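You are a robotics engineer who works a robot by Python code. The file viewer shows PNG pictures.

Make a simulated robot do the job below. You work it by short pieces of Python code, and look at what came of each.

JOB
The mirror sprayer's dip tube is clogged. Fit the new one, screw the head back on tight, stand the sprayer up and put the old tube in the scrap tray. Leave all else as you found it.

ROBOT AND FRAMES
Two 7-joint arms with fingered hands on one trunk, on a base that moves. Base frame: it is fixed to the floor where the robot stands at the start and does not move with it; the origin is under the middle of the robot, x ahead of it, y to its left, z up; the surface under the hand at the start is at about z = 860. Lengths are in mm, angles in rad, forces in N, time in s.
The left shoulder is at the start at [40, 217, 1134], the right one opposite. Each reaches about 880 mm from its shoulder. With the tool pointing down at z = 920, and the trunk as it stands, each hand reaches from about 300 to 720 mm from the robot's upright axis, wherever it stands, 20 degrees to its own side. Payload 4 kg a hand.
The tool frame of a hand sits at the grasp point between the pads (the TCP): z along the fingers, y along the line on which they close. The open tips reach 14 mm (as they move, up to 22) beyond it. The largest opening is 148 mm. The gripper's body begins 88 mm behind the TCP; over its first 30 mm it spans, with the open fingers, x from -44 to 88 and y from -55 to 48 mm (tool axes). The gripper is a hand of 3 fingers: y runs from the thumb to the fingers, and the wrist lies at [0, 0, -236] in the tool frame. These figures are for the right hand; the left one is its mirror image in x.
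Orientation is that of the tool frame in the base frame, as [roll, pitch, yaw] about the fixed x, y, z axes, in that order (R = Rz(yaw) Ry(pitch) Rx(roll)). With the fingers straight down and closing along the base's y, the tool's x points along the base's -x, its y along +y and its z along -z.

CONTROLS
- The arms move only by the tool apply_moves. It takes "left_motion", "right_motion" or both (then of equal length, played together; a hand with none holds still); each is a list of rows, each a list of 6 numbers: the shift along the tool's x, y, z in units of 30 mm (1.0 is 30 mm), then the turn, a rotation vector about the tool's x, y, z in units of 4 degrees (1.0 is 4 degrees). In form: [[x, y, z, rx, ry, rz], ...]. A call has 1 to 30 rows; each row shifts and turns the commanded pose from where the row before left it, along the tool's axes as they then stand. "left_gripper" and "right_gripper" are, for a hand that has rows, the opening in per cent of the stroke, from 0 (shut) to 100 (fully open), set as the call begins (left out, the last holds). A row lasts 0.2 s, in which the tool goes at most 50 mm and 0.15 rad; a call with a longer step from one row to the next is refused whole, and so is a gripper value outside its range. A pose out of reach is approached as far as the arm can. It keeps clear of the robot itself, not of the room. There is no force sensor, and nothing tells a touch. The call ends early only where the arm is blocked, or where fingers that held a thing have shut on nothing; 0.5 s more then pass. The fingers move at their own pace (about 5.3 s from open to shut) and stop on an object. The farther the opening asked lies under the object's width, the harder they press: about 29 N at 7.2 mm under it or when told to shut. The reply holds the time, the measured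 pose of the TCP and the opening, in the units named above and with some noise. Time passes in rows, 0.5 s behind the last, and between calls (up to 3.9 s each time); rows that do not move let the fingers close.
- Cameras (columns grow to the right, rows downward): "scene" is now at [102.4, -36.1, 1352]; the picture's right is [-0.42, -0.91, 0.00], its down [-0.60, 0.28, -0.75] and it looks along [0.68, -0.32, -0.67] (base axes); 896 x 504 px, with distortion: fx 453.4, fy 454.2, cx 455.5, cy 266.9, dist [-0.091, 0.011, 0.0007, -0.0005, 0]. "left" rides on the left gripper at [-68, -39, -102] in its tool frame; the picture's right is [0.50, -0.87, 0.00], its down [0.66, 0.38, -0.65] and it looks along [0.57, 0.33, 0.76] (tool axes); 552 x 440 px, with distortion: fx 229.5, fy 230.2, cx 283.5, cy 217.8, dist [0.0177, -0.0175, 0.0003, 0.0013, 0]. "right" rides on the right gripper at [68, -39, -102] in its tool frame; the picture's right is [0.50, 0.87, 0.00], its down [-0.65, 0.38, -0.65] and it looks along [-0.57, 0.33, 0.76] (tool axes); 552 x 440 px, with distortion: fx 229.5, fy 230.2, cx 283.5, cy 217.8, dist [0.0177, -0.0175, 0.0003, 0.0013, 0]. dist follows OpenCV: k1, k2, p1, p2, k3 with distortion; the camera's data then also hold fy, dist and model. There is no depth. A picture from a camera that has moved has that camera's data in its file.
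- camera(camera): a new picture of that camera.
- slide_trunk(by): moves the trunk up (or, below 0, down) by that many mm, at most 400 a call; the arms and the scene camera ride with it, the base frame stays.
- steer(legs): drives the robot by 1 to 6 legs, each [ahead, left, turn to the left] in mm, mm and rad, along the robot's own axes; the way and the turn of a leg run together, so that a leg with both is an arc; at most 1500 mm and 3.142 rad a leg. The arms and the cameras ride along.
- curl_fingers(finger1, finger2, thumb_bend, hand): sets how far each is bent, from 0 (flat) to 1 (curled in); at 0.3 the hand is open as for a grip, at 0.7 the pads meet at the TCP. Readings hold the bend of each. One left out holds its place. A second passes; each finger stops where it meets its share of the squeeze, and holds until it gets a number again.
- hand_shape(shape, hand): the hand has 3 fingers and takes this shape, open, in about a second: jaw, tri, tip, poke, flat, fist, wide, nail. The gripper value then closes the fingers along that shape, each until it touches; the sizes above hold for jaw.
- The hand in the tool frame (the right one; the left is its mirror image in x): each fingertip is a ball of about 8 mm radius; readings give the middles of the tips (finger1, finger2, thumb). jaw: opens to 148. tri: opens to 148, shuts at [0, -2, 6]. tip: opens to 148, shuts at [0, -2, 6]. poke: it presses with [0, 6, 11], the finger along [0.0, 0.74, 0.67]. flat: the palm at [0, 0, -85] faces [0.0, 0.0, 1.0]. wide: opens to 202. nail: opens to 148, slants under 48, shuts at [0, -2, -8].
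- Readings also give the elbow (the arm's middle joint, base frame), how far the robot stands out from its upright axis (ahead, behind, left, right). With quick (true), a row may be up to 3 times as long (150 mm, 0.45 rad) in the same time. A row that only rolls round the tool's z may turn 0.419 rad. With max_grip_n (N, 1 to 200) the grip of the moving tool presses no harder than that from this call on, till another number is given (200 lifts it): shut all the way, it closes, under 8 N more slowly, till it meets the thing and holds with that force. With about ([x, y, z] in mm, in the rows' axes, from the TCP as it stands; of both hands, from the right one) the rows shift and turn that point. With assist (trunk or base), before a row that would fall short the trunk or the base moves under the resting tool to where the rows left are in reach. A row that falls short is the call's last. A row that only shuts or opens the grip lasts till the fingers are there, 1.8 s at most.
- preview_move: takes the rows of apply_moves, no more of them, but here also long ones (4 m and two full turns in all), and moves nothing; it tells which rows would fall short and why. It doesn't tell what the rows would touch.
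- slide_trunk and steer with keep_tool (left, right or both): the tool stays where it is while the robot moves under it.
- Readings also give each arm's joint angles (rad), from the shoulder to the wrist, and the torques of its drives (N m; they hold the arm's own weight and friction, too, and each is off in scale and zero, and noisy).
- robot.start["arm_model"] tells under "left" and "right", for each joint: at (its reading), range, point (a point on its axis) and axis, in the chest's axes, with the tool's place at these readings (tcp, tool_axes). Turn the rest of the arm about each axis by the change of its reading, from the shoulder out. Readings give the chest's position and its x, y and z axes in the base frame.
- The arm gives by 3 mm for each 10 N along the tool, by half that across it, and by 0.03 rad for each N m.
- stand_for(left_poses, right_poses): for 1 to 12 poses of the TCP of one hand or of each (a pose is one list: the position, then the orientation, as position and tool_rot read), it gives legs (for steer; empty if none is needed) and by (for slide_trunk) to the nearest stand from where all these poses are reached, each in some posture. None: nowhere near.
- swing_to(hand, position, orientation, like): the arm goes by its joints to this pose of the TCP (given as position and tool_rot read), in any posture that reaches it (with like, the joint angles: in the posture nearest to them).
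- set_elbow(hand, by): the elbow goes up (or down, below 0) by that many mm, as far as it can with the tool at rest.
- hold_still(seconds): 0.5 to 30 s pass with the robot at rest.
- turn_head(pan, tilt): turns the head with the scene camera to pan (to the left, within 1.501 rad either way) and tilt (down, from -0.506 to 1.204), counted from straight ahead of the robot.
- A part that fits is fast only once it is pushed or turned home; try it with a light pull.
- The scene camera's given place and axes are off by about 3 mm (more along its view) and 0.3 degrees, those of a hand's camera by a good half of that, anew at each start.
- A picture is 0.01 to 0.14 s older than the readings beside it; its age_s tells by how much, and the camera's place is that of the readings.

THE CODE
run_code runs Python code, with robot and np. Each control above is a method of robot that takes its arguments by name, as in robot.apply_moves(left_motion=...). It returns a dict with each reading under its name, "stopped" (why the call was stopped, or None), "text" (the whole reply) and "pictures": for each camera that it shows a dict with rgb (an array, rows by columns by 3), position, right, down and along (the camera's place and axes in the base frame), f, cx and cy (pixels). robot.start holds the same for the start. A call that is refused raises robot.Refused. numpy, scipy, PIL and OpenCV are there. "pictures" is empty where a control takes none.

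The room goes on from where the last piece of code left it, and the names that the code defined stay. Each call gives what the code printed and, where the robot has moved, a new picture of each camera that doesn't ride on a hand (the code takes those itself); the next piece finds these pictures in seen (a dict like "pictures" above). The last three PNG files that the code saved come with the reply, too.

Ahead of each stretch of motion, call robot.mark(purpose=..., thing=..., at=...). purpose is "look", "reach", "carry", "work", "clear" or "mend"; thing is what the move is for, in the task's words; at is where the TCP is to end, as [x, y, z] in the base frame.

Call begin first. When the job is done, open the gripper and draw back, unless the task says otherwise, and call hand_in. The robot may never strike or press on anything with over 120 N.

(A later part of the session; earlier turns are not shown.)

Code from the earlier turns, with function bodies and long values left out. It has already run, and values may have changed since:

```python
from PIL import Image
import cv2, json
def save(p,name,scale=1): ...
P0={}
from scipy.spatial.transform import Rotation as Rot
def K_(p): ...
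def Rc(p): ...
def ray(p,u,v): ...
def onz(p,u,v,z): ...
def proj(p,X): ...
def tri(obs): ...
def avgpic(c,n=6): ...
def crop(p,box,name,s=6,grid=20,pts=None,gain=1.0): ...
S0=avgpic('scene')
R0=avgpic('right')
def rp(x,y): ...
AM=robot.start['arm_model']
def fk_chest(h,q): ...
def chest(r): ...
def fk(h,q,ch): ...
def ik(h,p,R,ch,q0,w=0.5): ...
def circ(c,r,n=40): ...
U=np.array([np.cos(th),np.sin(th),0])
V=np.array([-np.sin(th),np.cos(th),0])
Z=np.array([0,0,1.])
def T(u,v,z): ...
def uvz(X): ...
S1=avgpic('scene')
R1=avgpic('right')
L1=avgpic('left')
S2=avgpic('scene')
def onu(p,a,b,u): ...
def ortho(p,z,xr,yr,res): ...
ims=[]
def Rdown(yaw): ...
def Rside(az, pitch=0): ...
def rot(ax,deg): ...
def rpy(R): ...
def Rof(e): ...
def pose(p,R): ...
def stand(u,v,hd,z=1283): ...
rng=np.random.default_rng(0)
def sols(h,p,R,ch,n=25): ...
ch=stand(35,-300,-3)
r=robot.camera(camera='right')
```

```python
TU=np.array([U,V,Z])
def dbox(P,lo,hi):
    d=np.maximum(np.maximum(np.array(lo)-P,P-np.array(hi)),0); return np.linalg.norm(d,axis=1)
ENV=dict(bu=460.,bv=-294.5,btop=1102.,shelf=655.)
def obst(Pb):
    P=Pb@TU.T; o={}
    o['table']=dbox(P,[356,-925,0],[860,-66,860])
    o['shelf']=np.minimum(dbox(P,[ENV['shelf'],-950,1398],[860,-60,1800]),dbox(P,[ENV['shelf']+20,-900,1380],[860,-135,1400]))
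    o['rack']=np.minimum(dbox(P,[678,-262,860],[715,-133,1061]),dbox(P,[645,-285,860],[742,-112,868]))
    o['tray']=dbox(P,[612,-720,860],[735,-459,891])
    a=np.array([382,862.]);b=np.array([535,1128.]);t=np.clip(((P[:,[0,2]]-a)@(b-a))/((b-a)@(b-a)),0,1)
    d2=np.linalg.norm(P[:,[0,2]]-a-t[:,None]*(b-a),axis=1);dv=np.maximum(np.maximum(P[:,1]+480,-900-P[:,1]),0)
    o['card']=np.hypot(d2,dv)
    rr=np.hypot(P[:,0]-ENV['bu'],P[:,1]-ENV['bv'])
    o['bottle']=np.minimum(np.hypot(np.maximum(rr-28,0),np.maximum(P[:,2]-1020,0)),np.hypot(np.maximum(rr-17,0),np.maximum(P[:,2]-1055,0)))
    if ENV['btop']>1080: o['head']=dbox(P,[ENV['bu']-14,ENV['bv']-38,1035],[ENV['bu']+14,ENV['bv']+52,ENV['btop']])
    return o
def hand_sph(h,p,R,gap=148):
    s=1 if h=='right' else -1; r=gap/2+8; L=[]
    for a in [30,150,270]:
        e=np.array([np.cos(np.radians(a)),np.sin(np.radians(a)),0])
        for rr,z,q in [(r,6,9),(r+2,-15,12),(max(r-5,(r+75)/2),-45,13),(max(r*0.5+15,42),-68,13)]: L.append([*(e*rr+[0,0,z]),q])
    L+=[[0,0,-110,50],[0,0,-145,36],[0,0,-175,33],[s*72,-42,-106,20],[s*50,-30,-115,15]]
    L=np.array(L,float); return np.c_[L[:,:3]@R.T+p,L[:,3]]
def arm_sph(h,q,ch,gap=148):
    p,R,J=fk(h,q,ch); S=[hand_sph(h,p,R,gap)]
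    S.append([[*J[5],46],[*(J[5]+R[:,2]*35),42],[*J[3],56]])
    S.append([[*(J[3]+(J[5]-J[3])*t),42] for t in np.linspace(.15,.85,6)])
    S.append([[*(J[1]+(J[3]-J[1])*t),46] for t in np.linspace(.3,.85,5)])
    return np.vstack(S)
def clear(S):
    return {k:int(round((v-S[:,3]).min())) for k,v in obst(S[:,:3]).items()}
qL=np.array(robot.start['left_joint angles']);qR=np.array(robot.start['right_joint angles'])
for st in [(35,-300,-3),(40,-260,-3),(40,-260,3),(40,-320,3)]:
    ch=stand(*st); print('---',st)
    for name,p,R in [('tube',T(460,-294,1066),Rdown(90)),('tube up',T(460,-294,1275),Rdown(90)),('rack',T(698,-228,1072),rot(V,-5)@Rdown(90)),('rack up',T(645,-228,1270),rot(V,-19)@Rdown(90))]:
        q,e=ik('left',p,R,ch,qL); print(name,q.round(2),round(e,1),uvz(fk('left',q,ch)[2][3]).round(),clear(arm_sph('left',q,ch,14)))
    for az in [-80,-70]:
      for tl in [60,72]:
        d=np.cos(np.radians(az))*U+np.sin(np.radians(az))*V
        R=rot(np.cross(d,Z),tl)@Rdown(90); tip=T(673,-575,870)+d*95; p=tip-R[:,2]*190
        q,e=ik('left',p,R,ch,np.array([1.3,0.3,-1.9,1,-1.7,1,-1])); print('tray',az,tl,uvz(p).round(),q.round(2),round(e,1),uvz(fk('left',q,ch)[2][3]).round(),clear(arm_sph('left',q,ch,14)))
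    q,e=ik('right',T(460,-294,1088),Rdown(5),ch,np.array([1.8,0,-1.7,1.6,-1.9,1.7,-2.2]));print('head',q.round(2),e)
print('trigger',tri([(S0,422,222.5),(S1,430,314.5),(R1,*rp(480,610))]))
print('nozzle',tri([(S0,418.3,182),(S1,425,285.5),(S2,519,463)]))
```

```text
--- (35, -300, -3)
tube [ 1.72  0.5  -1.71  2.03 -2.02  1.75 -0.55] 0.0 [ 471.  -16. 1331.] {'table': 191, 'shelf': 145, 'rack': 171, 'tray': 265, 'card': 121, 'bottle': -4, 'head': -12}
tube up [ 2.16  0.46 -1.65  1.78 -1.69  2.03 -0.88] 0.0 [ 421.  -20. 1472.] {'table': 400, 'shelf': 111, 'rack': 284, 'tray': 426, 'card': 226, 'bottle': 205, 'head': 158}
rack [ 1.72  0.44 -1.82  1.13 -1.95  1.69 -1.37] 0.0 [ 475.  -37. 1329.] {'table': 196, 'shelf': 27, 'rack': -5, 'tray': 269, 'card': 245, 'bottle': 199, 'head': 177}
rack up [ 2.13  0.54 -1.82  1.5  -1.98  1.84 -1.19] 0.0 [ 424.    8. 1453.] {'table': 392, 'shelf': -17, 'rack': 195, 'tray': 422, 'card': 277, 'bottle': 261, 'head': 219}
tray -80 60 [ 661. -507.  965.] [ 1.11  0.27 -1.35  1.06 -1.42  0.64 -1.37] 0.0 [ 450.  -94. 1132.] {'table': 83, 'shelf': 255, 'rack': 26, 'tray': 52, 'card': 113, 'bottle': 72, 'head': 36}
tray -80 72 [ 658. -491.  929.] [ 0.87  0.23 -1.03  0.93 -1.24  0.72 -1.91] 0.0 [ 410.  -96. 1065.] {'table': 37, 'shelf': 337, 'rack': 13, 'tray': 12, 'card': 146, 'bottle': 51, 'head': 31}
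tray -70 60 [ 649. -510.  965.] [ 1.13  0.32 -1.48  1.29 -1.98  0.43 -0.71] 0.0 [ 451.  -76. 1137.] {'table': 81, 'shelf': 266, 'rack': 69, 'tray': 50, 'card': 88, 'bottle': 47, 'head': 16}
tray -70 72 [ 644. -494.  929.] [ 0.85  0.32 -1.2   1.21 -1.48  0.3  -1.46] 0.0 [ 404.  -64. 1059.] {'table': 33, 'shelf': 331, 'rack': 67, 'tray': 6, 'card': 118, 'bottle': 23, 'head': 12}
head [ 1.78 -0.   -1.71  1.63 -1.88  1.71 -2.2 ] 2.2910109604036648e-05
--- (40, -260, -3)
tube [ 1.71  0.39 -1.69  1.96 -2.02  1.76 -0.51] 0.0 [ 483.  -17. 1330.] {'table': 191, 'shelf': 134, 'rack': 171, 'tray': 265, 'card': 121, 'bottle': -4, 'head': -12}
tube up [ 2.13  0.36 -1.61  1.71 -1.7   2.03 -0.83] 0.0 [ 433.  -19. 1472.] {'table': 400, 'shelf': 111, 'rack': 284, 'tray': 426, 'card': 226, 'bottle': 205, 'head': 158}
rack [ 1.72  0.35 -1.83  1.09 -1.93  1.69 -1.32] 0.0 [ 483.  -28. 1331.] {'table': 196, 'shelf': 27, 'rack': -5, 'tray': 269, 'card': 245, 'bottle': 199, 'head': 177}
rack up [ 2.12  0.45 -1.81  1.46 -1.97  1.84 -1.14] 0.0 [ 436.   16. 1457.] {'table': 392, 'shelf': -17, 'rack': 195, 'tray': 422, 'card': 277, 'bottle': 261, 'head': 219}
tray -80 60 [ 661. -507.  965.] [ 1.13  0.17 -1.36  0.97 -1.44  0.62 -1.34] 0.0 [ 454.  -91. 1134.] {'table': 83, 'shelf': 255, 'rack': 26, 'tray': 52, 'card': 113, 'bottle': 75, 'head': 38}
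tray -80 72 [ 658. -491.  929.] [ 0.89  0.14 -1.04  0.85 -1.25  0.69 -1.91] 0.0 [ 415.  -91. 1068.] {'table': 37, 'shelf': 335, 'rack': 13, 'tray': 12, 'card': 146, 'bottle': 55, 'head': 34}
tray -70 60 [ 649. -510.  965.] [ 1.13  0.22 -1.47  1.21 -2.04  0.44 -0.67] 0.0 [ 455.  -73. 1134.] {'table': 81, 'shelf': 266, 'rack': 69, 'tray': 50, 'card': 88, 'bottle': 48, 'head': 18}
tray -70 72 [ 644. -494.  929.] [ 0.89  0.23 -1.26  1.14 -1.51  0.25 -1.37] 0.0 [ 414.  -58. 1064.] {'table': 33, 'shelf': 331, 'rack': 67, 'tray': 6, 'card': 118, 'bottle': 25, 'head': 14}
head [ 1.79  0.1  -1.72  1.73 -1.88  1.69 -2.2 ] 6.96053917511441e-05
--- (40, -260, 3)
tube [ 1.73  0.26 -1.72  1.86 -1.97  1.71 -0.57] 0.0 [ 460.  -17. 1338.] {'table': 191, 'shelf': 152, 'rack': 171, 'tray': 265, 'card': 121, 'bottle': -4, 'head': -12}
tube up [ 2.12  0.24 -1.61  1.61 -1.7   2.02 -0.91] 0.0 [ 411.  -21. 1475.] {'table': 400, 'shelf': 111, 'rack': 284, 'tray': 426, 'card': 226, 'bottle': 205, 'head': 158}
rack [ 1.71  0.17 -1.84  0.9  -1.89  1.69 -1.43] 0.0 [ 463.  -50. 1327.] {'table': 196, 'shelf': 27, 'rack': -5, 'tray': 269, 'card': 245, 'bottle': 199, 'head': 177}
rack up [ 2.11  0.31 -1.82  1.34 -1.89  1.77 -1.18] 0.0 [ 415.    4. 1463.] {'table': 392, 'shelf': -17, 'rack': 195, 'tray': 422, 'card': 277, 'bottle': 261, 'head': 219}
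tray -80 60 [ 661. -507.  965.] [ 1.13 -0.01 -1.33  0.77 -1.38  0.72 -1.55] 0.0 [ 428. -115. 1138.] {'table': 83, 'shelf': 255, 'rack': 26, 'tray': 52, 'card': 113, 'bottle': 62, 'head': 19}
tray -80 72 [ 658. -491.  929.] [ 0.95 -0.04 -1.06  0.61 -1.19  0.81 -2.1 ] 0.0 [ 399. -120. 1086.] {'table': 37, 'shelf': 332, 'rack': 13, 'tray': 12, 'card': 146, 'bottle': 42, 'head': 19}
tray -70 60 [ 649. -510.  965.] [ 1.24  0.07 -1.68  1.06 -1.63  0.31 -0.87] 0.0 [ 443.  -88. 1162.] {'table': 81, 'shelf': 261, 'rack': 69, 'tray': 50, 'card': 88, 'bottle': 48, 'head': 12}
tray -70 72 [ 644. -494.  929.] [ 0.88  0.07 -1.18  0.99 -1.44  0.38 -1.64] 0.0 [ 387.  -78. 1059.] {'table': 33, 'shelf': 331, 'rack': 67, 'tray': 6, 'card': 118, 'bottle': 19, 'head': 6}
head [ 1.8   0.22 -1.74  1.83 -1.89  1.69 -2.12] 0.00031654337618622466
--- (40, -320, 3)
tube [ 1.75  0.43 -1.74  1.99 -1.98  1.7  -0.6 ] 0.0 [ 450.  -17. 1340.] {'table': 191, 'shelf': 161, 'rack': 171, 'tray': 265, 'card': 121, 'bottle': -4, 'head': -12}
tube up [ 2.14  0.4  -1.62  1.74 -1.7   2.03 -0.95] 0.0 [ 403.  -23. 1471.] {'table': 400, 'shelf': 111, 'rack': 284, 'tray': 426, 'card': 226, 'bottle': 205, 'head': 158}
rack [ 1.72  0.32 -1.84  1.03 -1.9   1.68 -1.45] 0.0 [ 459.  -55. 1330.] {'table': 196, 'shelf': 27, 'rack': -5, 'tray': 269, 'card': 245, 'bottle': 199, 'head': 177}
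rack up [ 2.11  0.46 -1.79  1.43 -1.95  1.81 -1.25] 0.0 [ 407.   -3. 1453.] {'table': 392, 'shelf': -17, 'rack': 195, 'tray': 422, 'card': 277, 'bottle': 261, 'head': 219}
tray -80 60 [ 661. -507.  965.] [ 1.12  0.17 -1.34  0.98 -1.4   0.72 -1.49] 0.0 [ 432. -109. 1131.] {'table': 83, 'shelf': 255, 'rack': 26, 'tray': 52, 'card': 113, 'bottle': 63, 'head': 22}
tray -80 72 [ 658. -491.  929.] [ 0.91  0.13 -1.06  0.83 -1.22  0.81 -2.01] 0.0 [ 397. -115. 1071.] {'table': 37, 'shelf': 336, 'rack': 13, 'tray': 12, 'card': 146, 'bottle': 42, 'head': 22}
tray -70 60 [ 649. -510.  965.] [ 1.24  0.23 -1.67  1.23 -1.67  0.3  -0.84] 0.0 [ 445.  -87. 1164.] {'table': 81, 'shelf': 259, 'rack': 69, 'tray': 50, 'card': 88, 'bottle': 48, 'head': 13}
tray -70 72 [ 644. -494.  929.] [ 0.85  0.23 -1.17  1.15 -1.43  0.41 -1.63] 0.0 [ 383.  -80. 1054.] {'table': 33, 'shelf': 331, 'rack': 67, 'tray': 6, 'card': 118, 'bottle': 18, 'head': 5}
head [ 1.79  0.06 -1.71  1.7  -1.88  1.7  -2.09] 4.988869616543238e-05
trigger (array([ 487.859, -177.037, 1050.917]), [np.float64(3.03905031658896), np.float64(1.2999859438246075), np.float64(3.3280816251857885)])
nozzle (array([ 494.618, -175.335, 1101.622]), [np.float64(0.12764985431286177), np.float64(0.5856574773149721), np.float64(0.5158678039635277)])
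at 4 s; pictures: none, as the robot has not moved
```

```python
g=T(35,-280,0); print(g)
robot.mark(purpose='reach',thing='sprayer',at=[453+g[0],35+g[1],1285])
r=robot.steer(legs=[[float(g[0]),float(g[1]),0.0]]); print(r['text'])
r=robot.turn_head(pan=0.12,tilt=0.70); print(r['text']); last=r
S3=avgpic('scene');R3=avgpic('right');L3=avgpic('left')
save(S3,'a.png',2);save(L3,'b.png',2)
Image.fromarray(np.clip(R3['rgb'][::-1,::-1]*1.3,0,255).astype(np.uint8)).resize((1656,1320),Image.LANCZOS).save('c.png')
```

```text
[  76.95  -271.484    0.   ]
clock: 6.5
left_position: [528.0, -230.4, 1286.4]
left_tool_rot: [-3.141, -0.003, -3.14]
left_finger_gap: 147.8
left_shape: jaw
left_bend: [0.3, 0.3, 0.3]
left_fingertips: [[-70.6, 40.4, 6.3], [70.4, 41.8, 5.8], [0.1, -81.9, 6.1]]
left_joint angles: [2.155, 0.286, -1.642, 1.553, -1.71, 2.063, -0.99]
left_joint torques: [16.82, 0.52, 5.36, -2.0, 0.02, 0.08, -0.08]
left_elbow: [417.3, 22.8, 1480.6]
right_position: [477.7, -712.4, 1234.1]
right_tool_rot: [-3.141, -0.001, -3.141]
right_finger_gap: 147.8
right_shape: jaw
right_bend: [0.3, 0.3, 0.3]
right_fingertips: [[71.4, 41.0, 5.6], [-70.0, 41.2, 6.5], [0.0, -81.6, 5.5]]
right_joint angles: [1.871, -0.188, 1.326, 1.759, 0.405, 2.258, -0.89]
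right_joint torques: [16.58, -0.94, -6.04, -1.97, 0.11, 0.2, -0.03]
right_elbow: [461.8, -445.1, 1399.7]
trunk travel left (down, up): [-454.0, 52.0]
robot x, y, heading: [74.8, -266.8, 0.002]
stands out: [546.0, 276.0, 354.0, 537.0]
chest position: [82.4, -265.7, 1283.7]
chest axes: [[1.0, 0.0005, -0.0044], [-0.0005, 1.0, -0.0002], [0.0044, 0.0002, 1.0]]
head pan, tilt: [-0.202, 0.4]
clock: 7.7
left_position: [528.0, -230.2, 1286.8]
left_tool_rot: [3.14, -0.003, -3.14]
left_finger_gap: 147.8
left_shape: jaw
left_bend: [0.3, 0.3, 0.3]
left_fingertips: [[-70.6, 40.4, 6.3], [70.4, 41.8, 5.8], [0.1, -81.9, 6.1]]
left_joint angles: [2.155, 0.286, -1.644, 1.552, -1.71, 2.063, -0.991]
left_joint torques: [17.26, 1.41, 5.37, -1.45, 0.04, 0.15, -0.04]
left_elbow: [417.3, 23.5, 1480.4]
right_position: [476.5, -712.9, 1231.8]
right_tool_rot: [3.14, -0.001, -3.141]
right_finger_gap: 147.8
right_shape: jaw
right_bend: [0.3, 0.3, 0.3]
right_fingertips: [[71.4, 41.0, 5.6], [-70.0, 41.2, 6.5], [0.0, -81.6, 5.5]]
right_joint angles: [1.871, -0.188, 1.326, 1.759, 0.405, 2.258, -0.89]
right_joint torques: [17.21, -1.35, -6.54, -1.4, 0.07, 0.1, -0.09]
right_elbow: [461.8, -445.1, 1399.7]
trunk travel left (down, up): [-454.0, 52.0]
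robot x, y, heading: [74.8, -266.8, 0.002]
stands out: [546.0, 276.0, 353.0, 538.0]
chest position: [81.6, -267.8, 1284.1]
chest axes: [[1.0, 0.0005, -0.0047], [-0.0005, 1.0, 0.0006], [0.0047, -0.0006, 1.0]]
head pan, tilt: [0.122, 0.698]
at 8 s; pictures: scene, a.png, b.png, c.png
```

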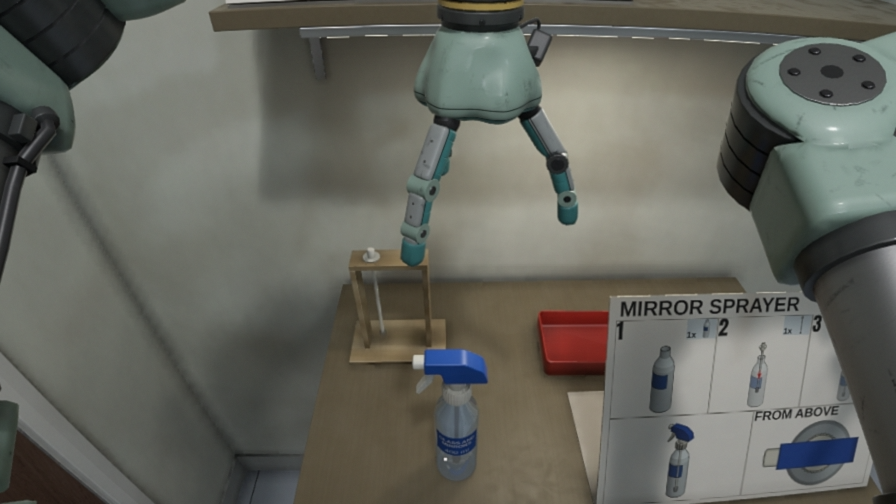

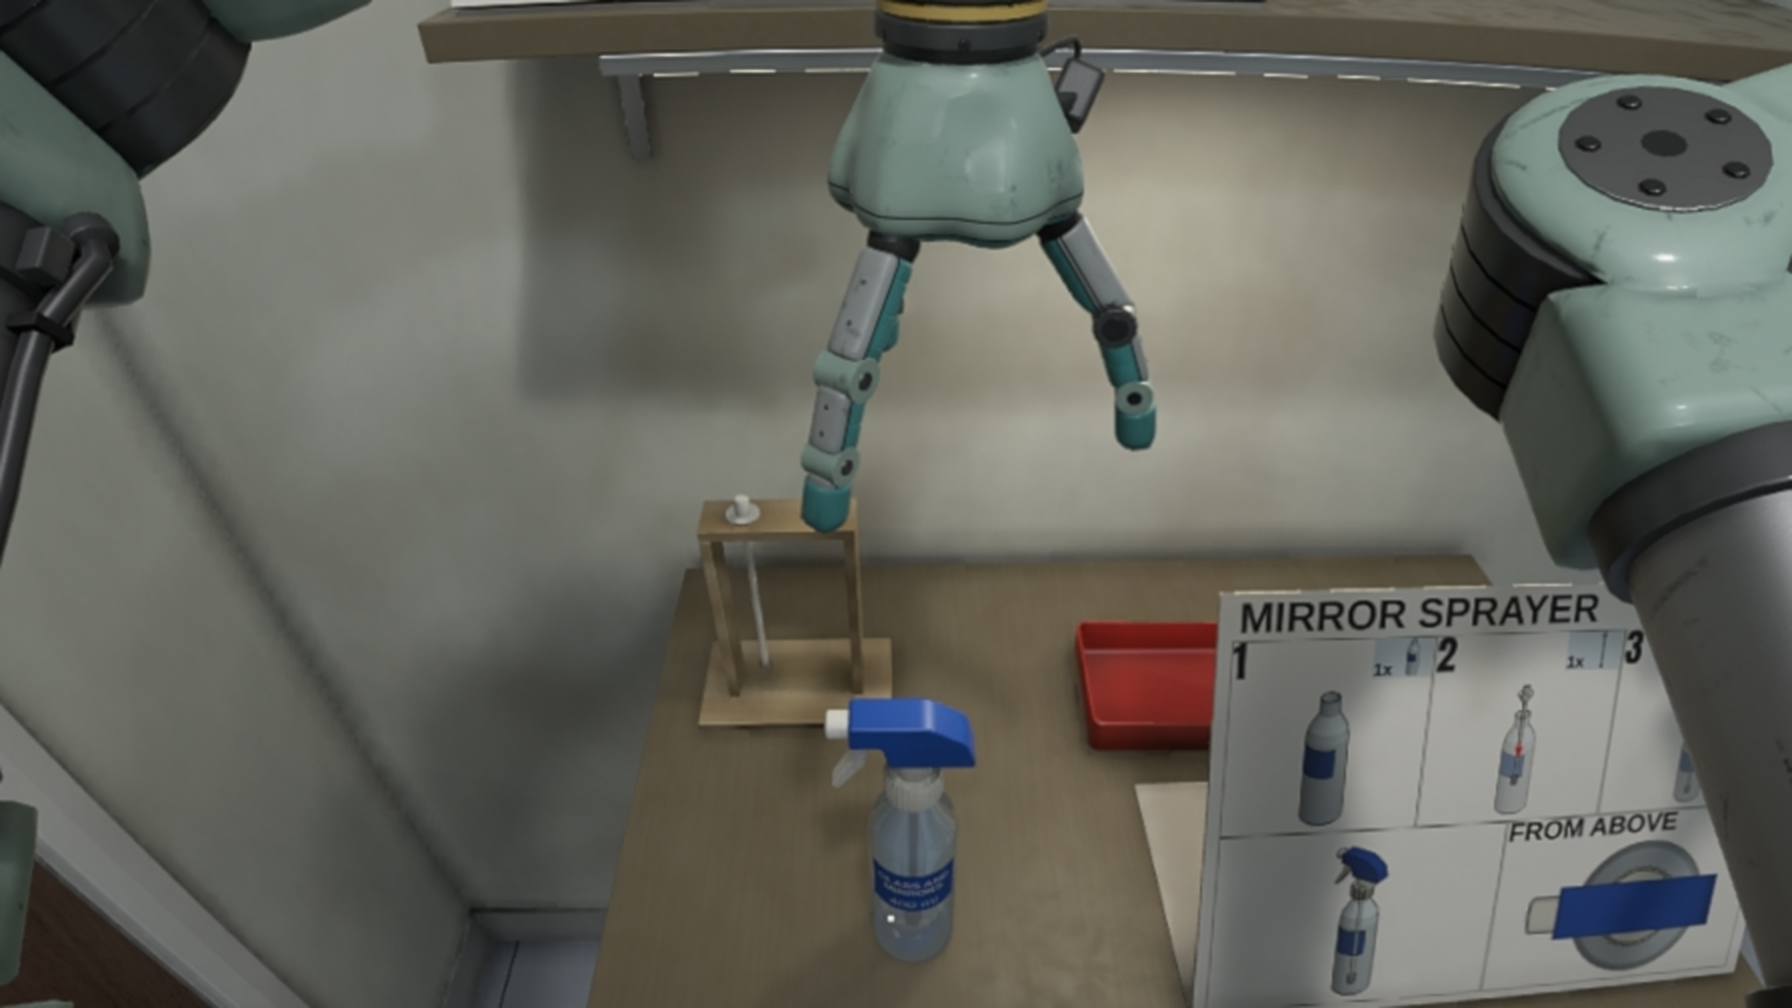

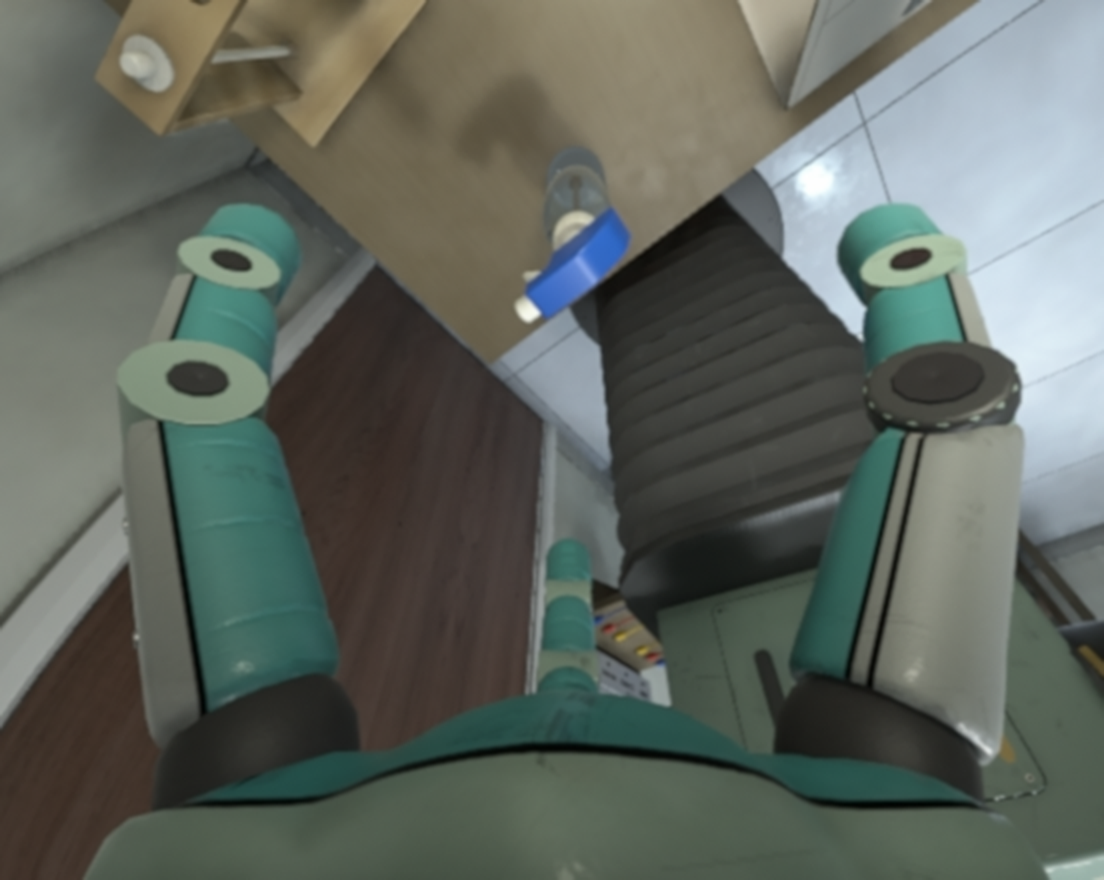

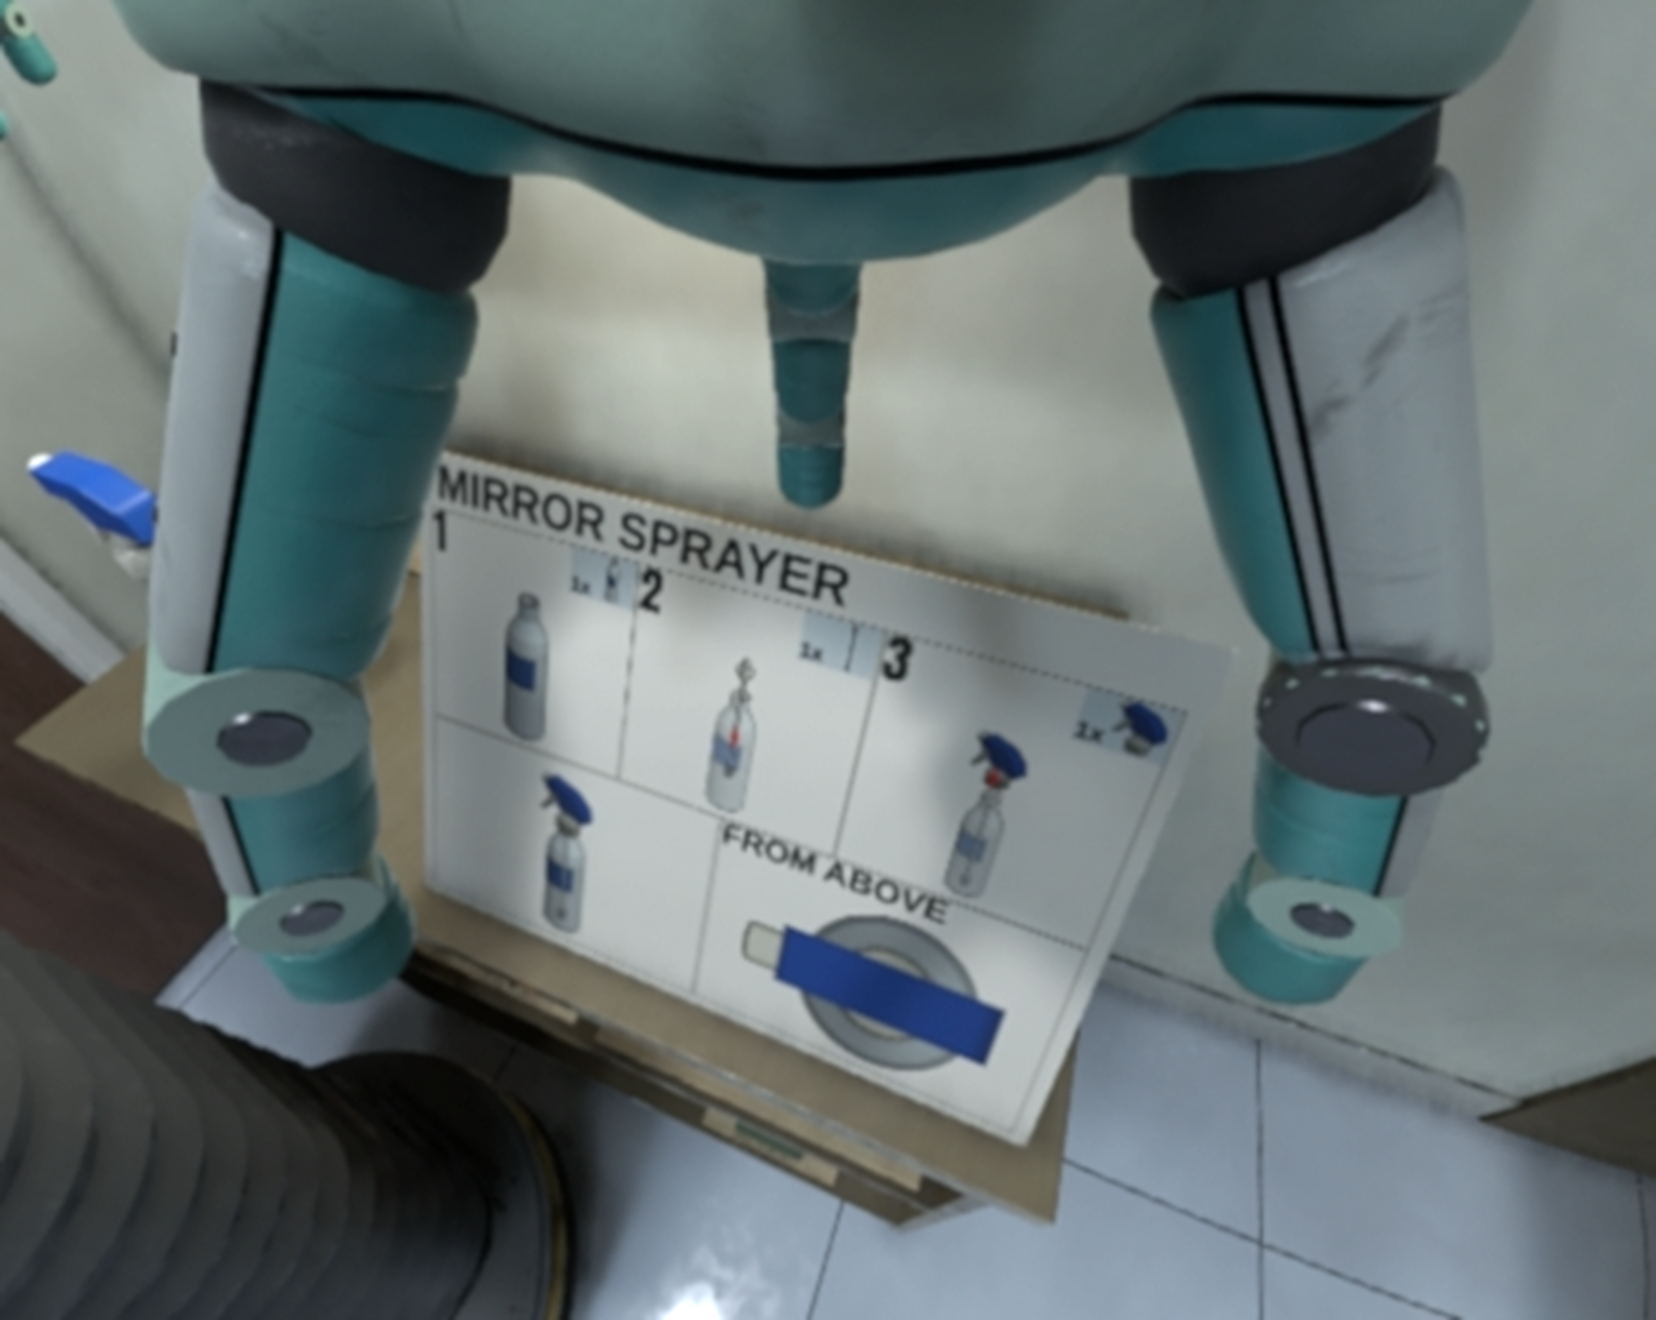

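```python
crop(S3,(400,335,510,490),'a.png',8,grid=10,gain=1.3)
crop(L3,(245,62,330,172),'b.png',10,grid=10,gain=1.1)
crop(S1,(410,250,500,400),'c.png',8,grid=10,gain=1.3)
print('lamp',[ (uvz(a),b) for a,b in [tri([(S1,229.5,22.5),(S2,377,196),(S3,301.5,37.5)]),tri([(S1,227,14),(S2,376.5,188.5),(S3,299.5,28.5)])]])
for z in [1415,1420,1425]: print(z,uvz(onz(S3,209,12,z)),uvz(onz(S3,700,9.5,z)),uvz(onz(S2,335,175,z)),uvz(onz(S2,610,157.5,z)),uvz(onz(S1,160,2.7,z)))
```

```text
lamp [(array([ 658.977, -135.74 , 1390.526]), [np.float64(0.6798131795816456), np.float64(1.1297381223501723), np.float64(0.6055324581970666)]), (array([ 658.558, -135.514, 1399.622]), [np.float64(0.9601267939016201), np.float64(1.4910288006384722), np.float64(0.6168305619318126)])]
1415 [ 686.577  -31.416 1415.   ] [ 683.284 -569.347 1415.   ] [ 691.686  -90.052 1415.   ] [ 684.718 -501.5   1415.   ] [ 689.061  -77.41  1415.   ]
1420 [ 656.212  -45.544 1420.   ] [ 653.104 -553.186 1420.   ] [ 666.657  -87.755 1420.   ] [ 659.99  -481.391 1420.   ] [ 654.947  -75.914 1420.   ]
1425 [ 625.846  -59.672 1425.   ] [ 622.924 -537.025 1425.   ] [ 641.628  -85.459 1425.   ] [ 635.263 -461.283 1425.   ] [ 620.832  -74.418 1425.   ]
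at 8 s; pictures: a.png, b.png, c.png
```

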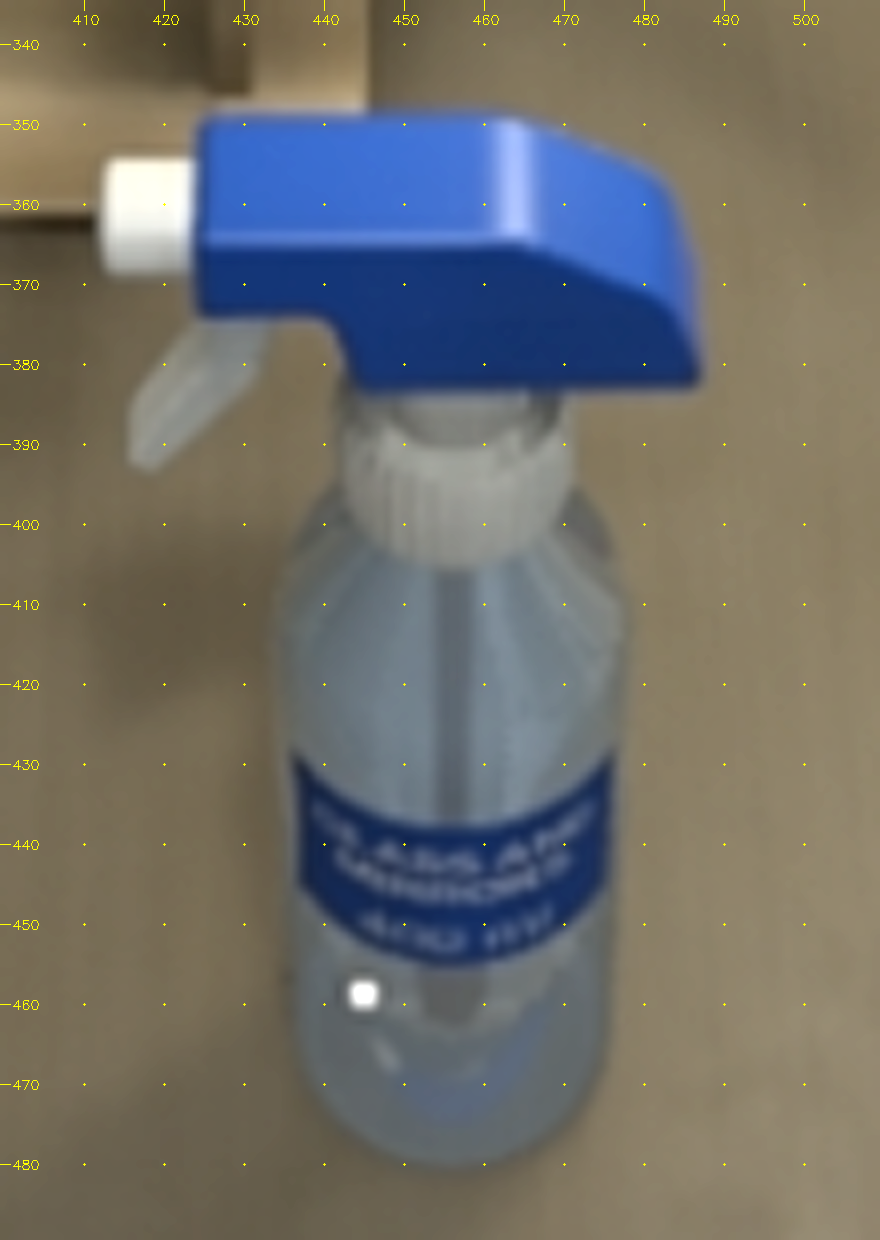

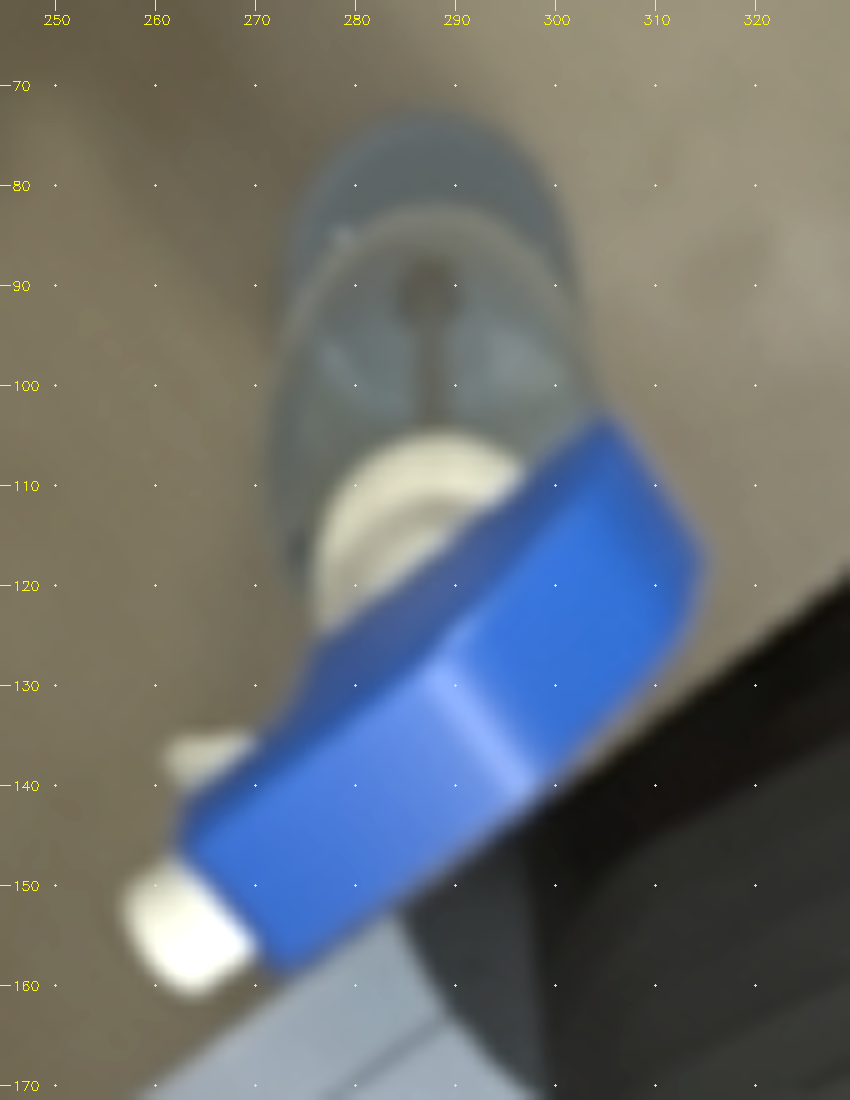

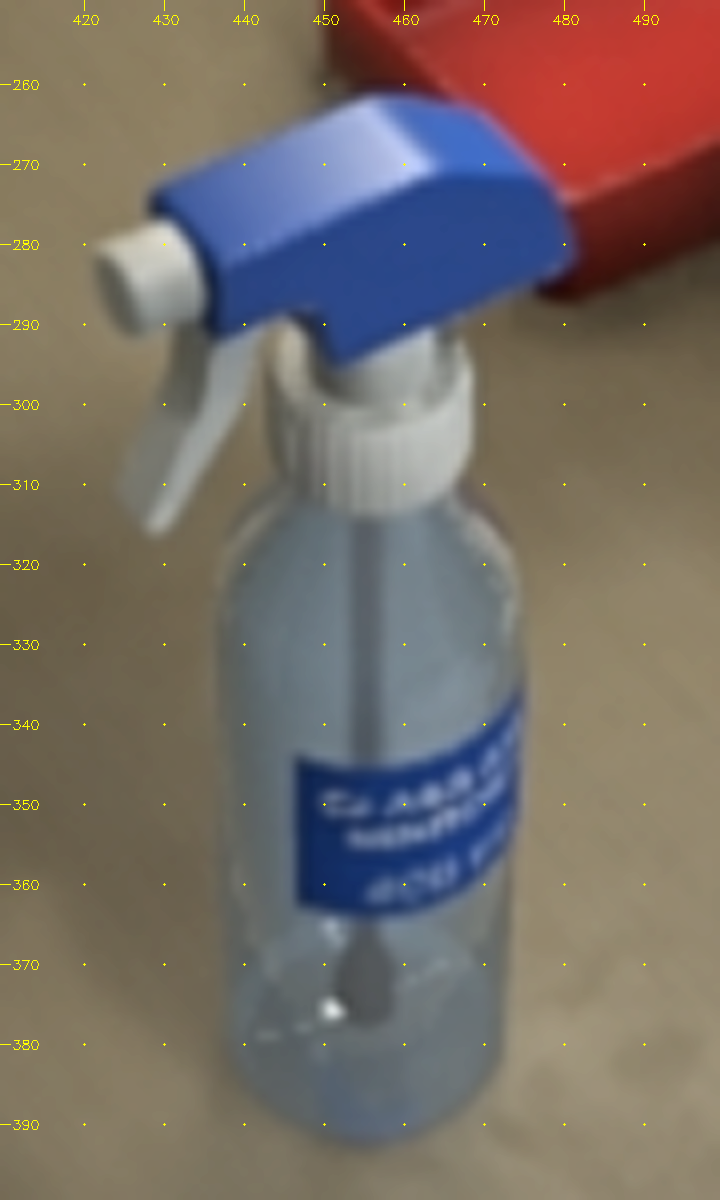

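```python
ENV['shelf']=642.
crop(S3,(330,235,460,375),'a.png',8,grid=10,gain=1.4)
crop(L3,(40,0,220,85),'b.png',8,grid=10,gain=1.4)
crop(S1,(250,205,405,360),'c.png',7,grid=10,gain=1.4)
```

```text
at 8 s; pictures: a.png, b.png, c.png
```

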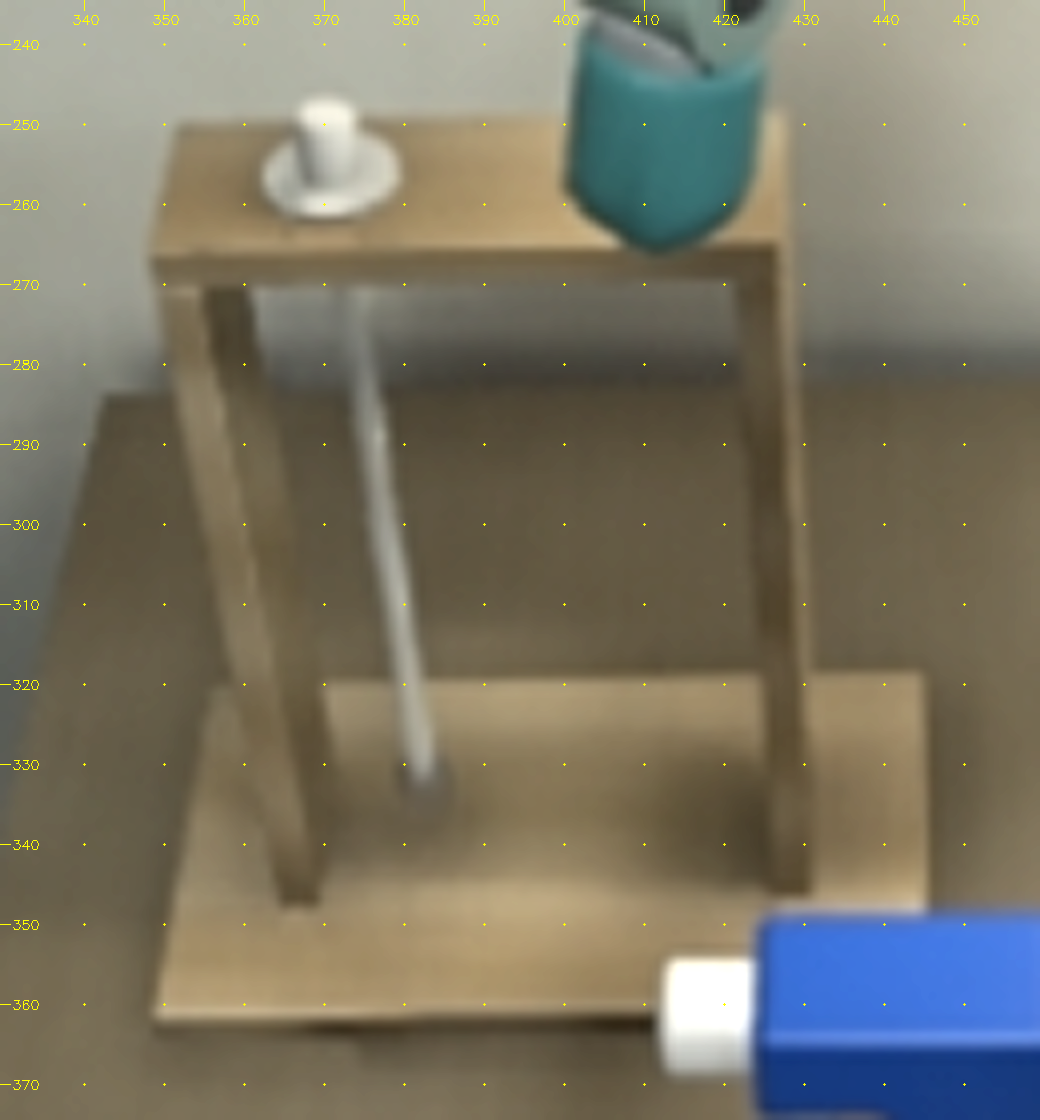

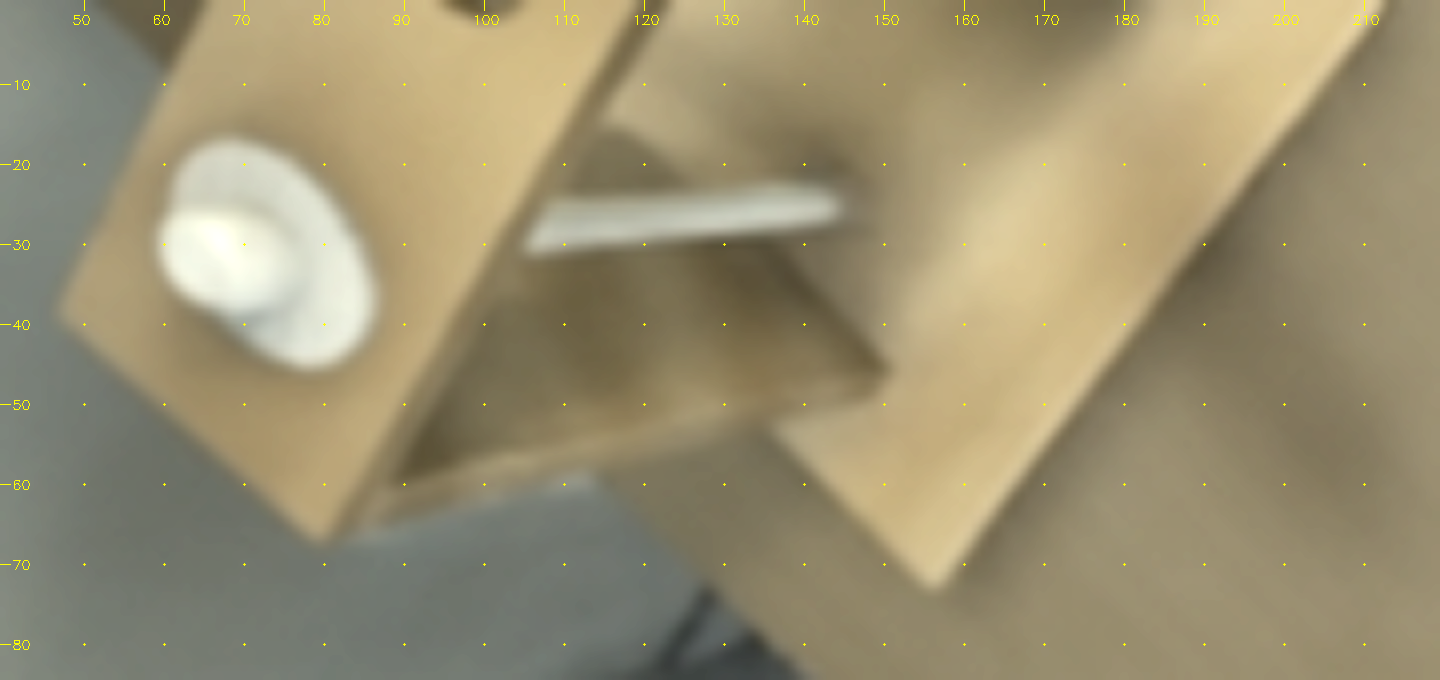

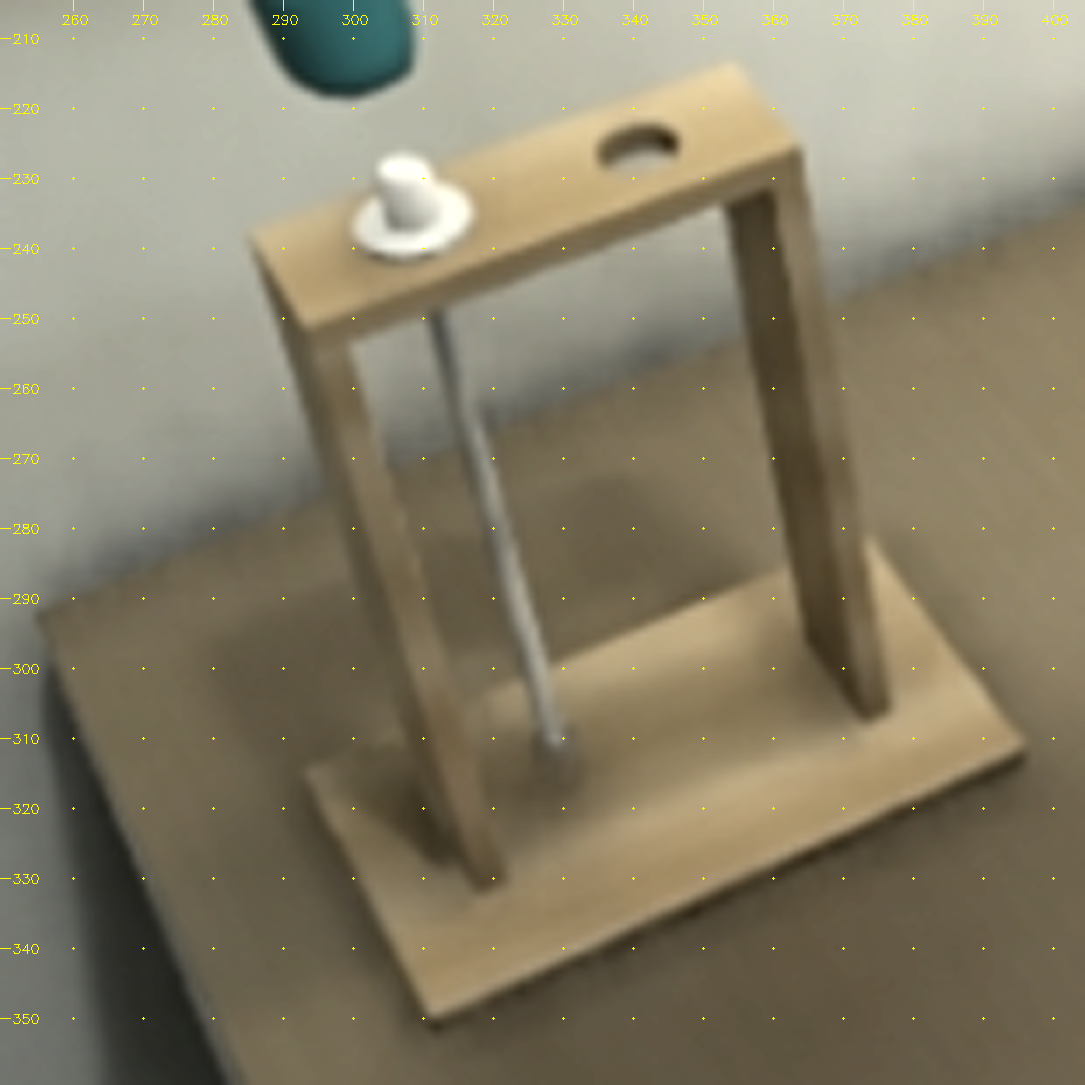

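```python
crop(R1,(290,155,420,330),'a.png',7,grid=10,gain=1.5)
crop(S3,(390,170,600,280),'b.png',7,grid=10,gain=1.3)
crop(S3,(630,330,880,504),'c.png',6,grid=0,gain=1.3)
```

```text
at 8 s; pictures: a.png, b.png, c.png
```

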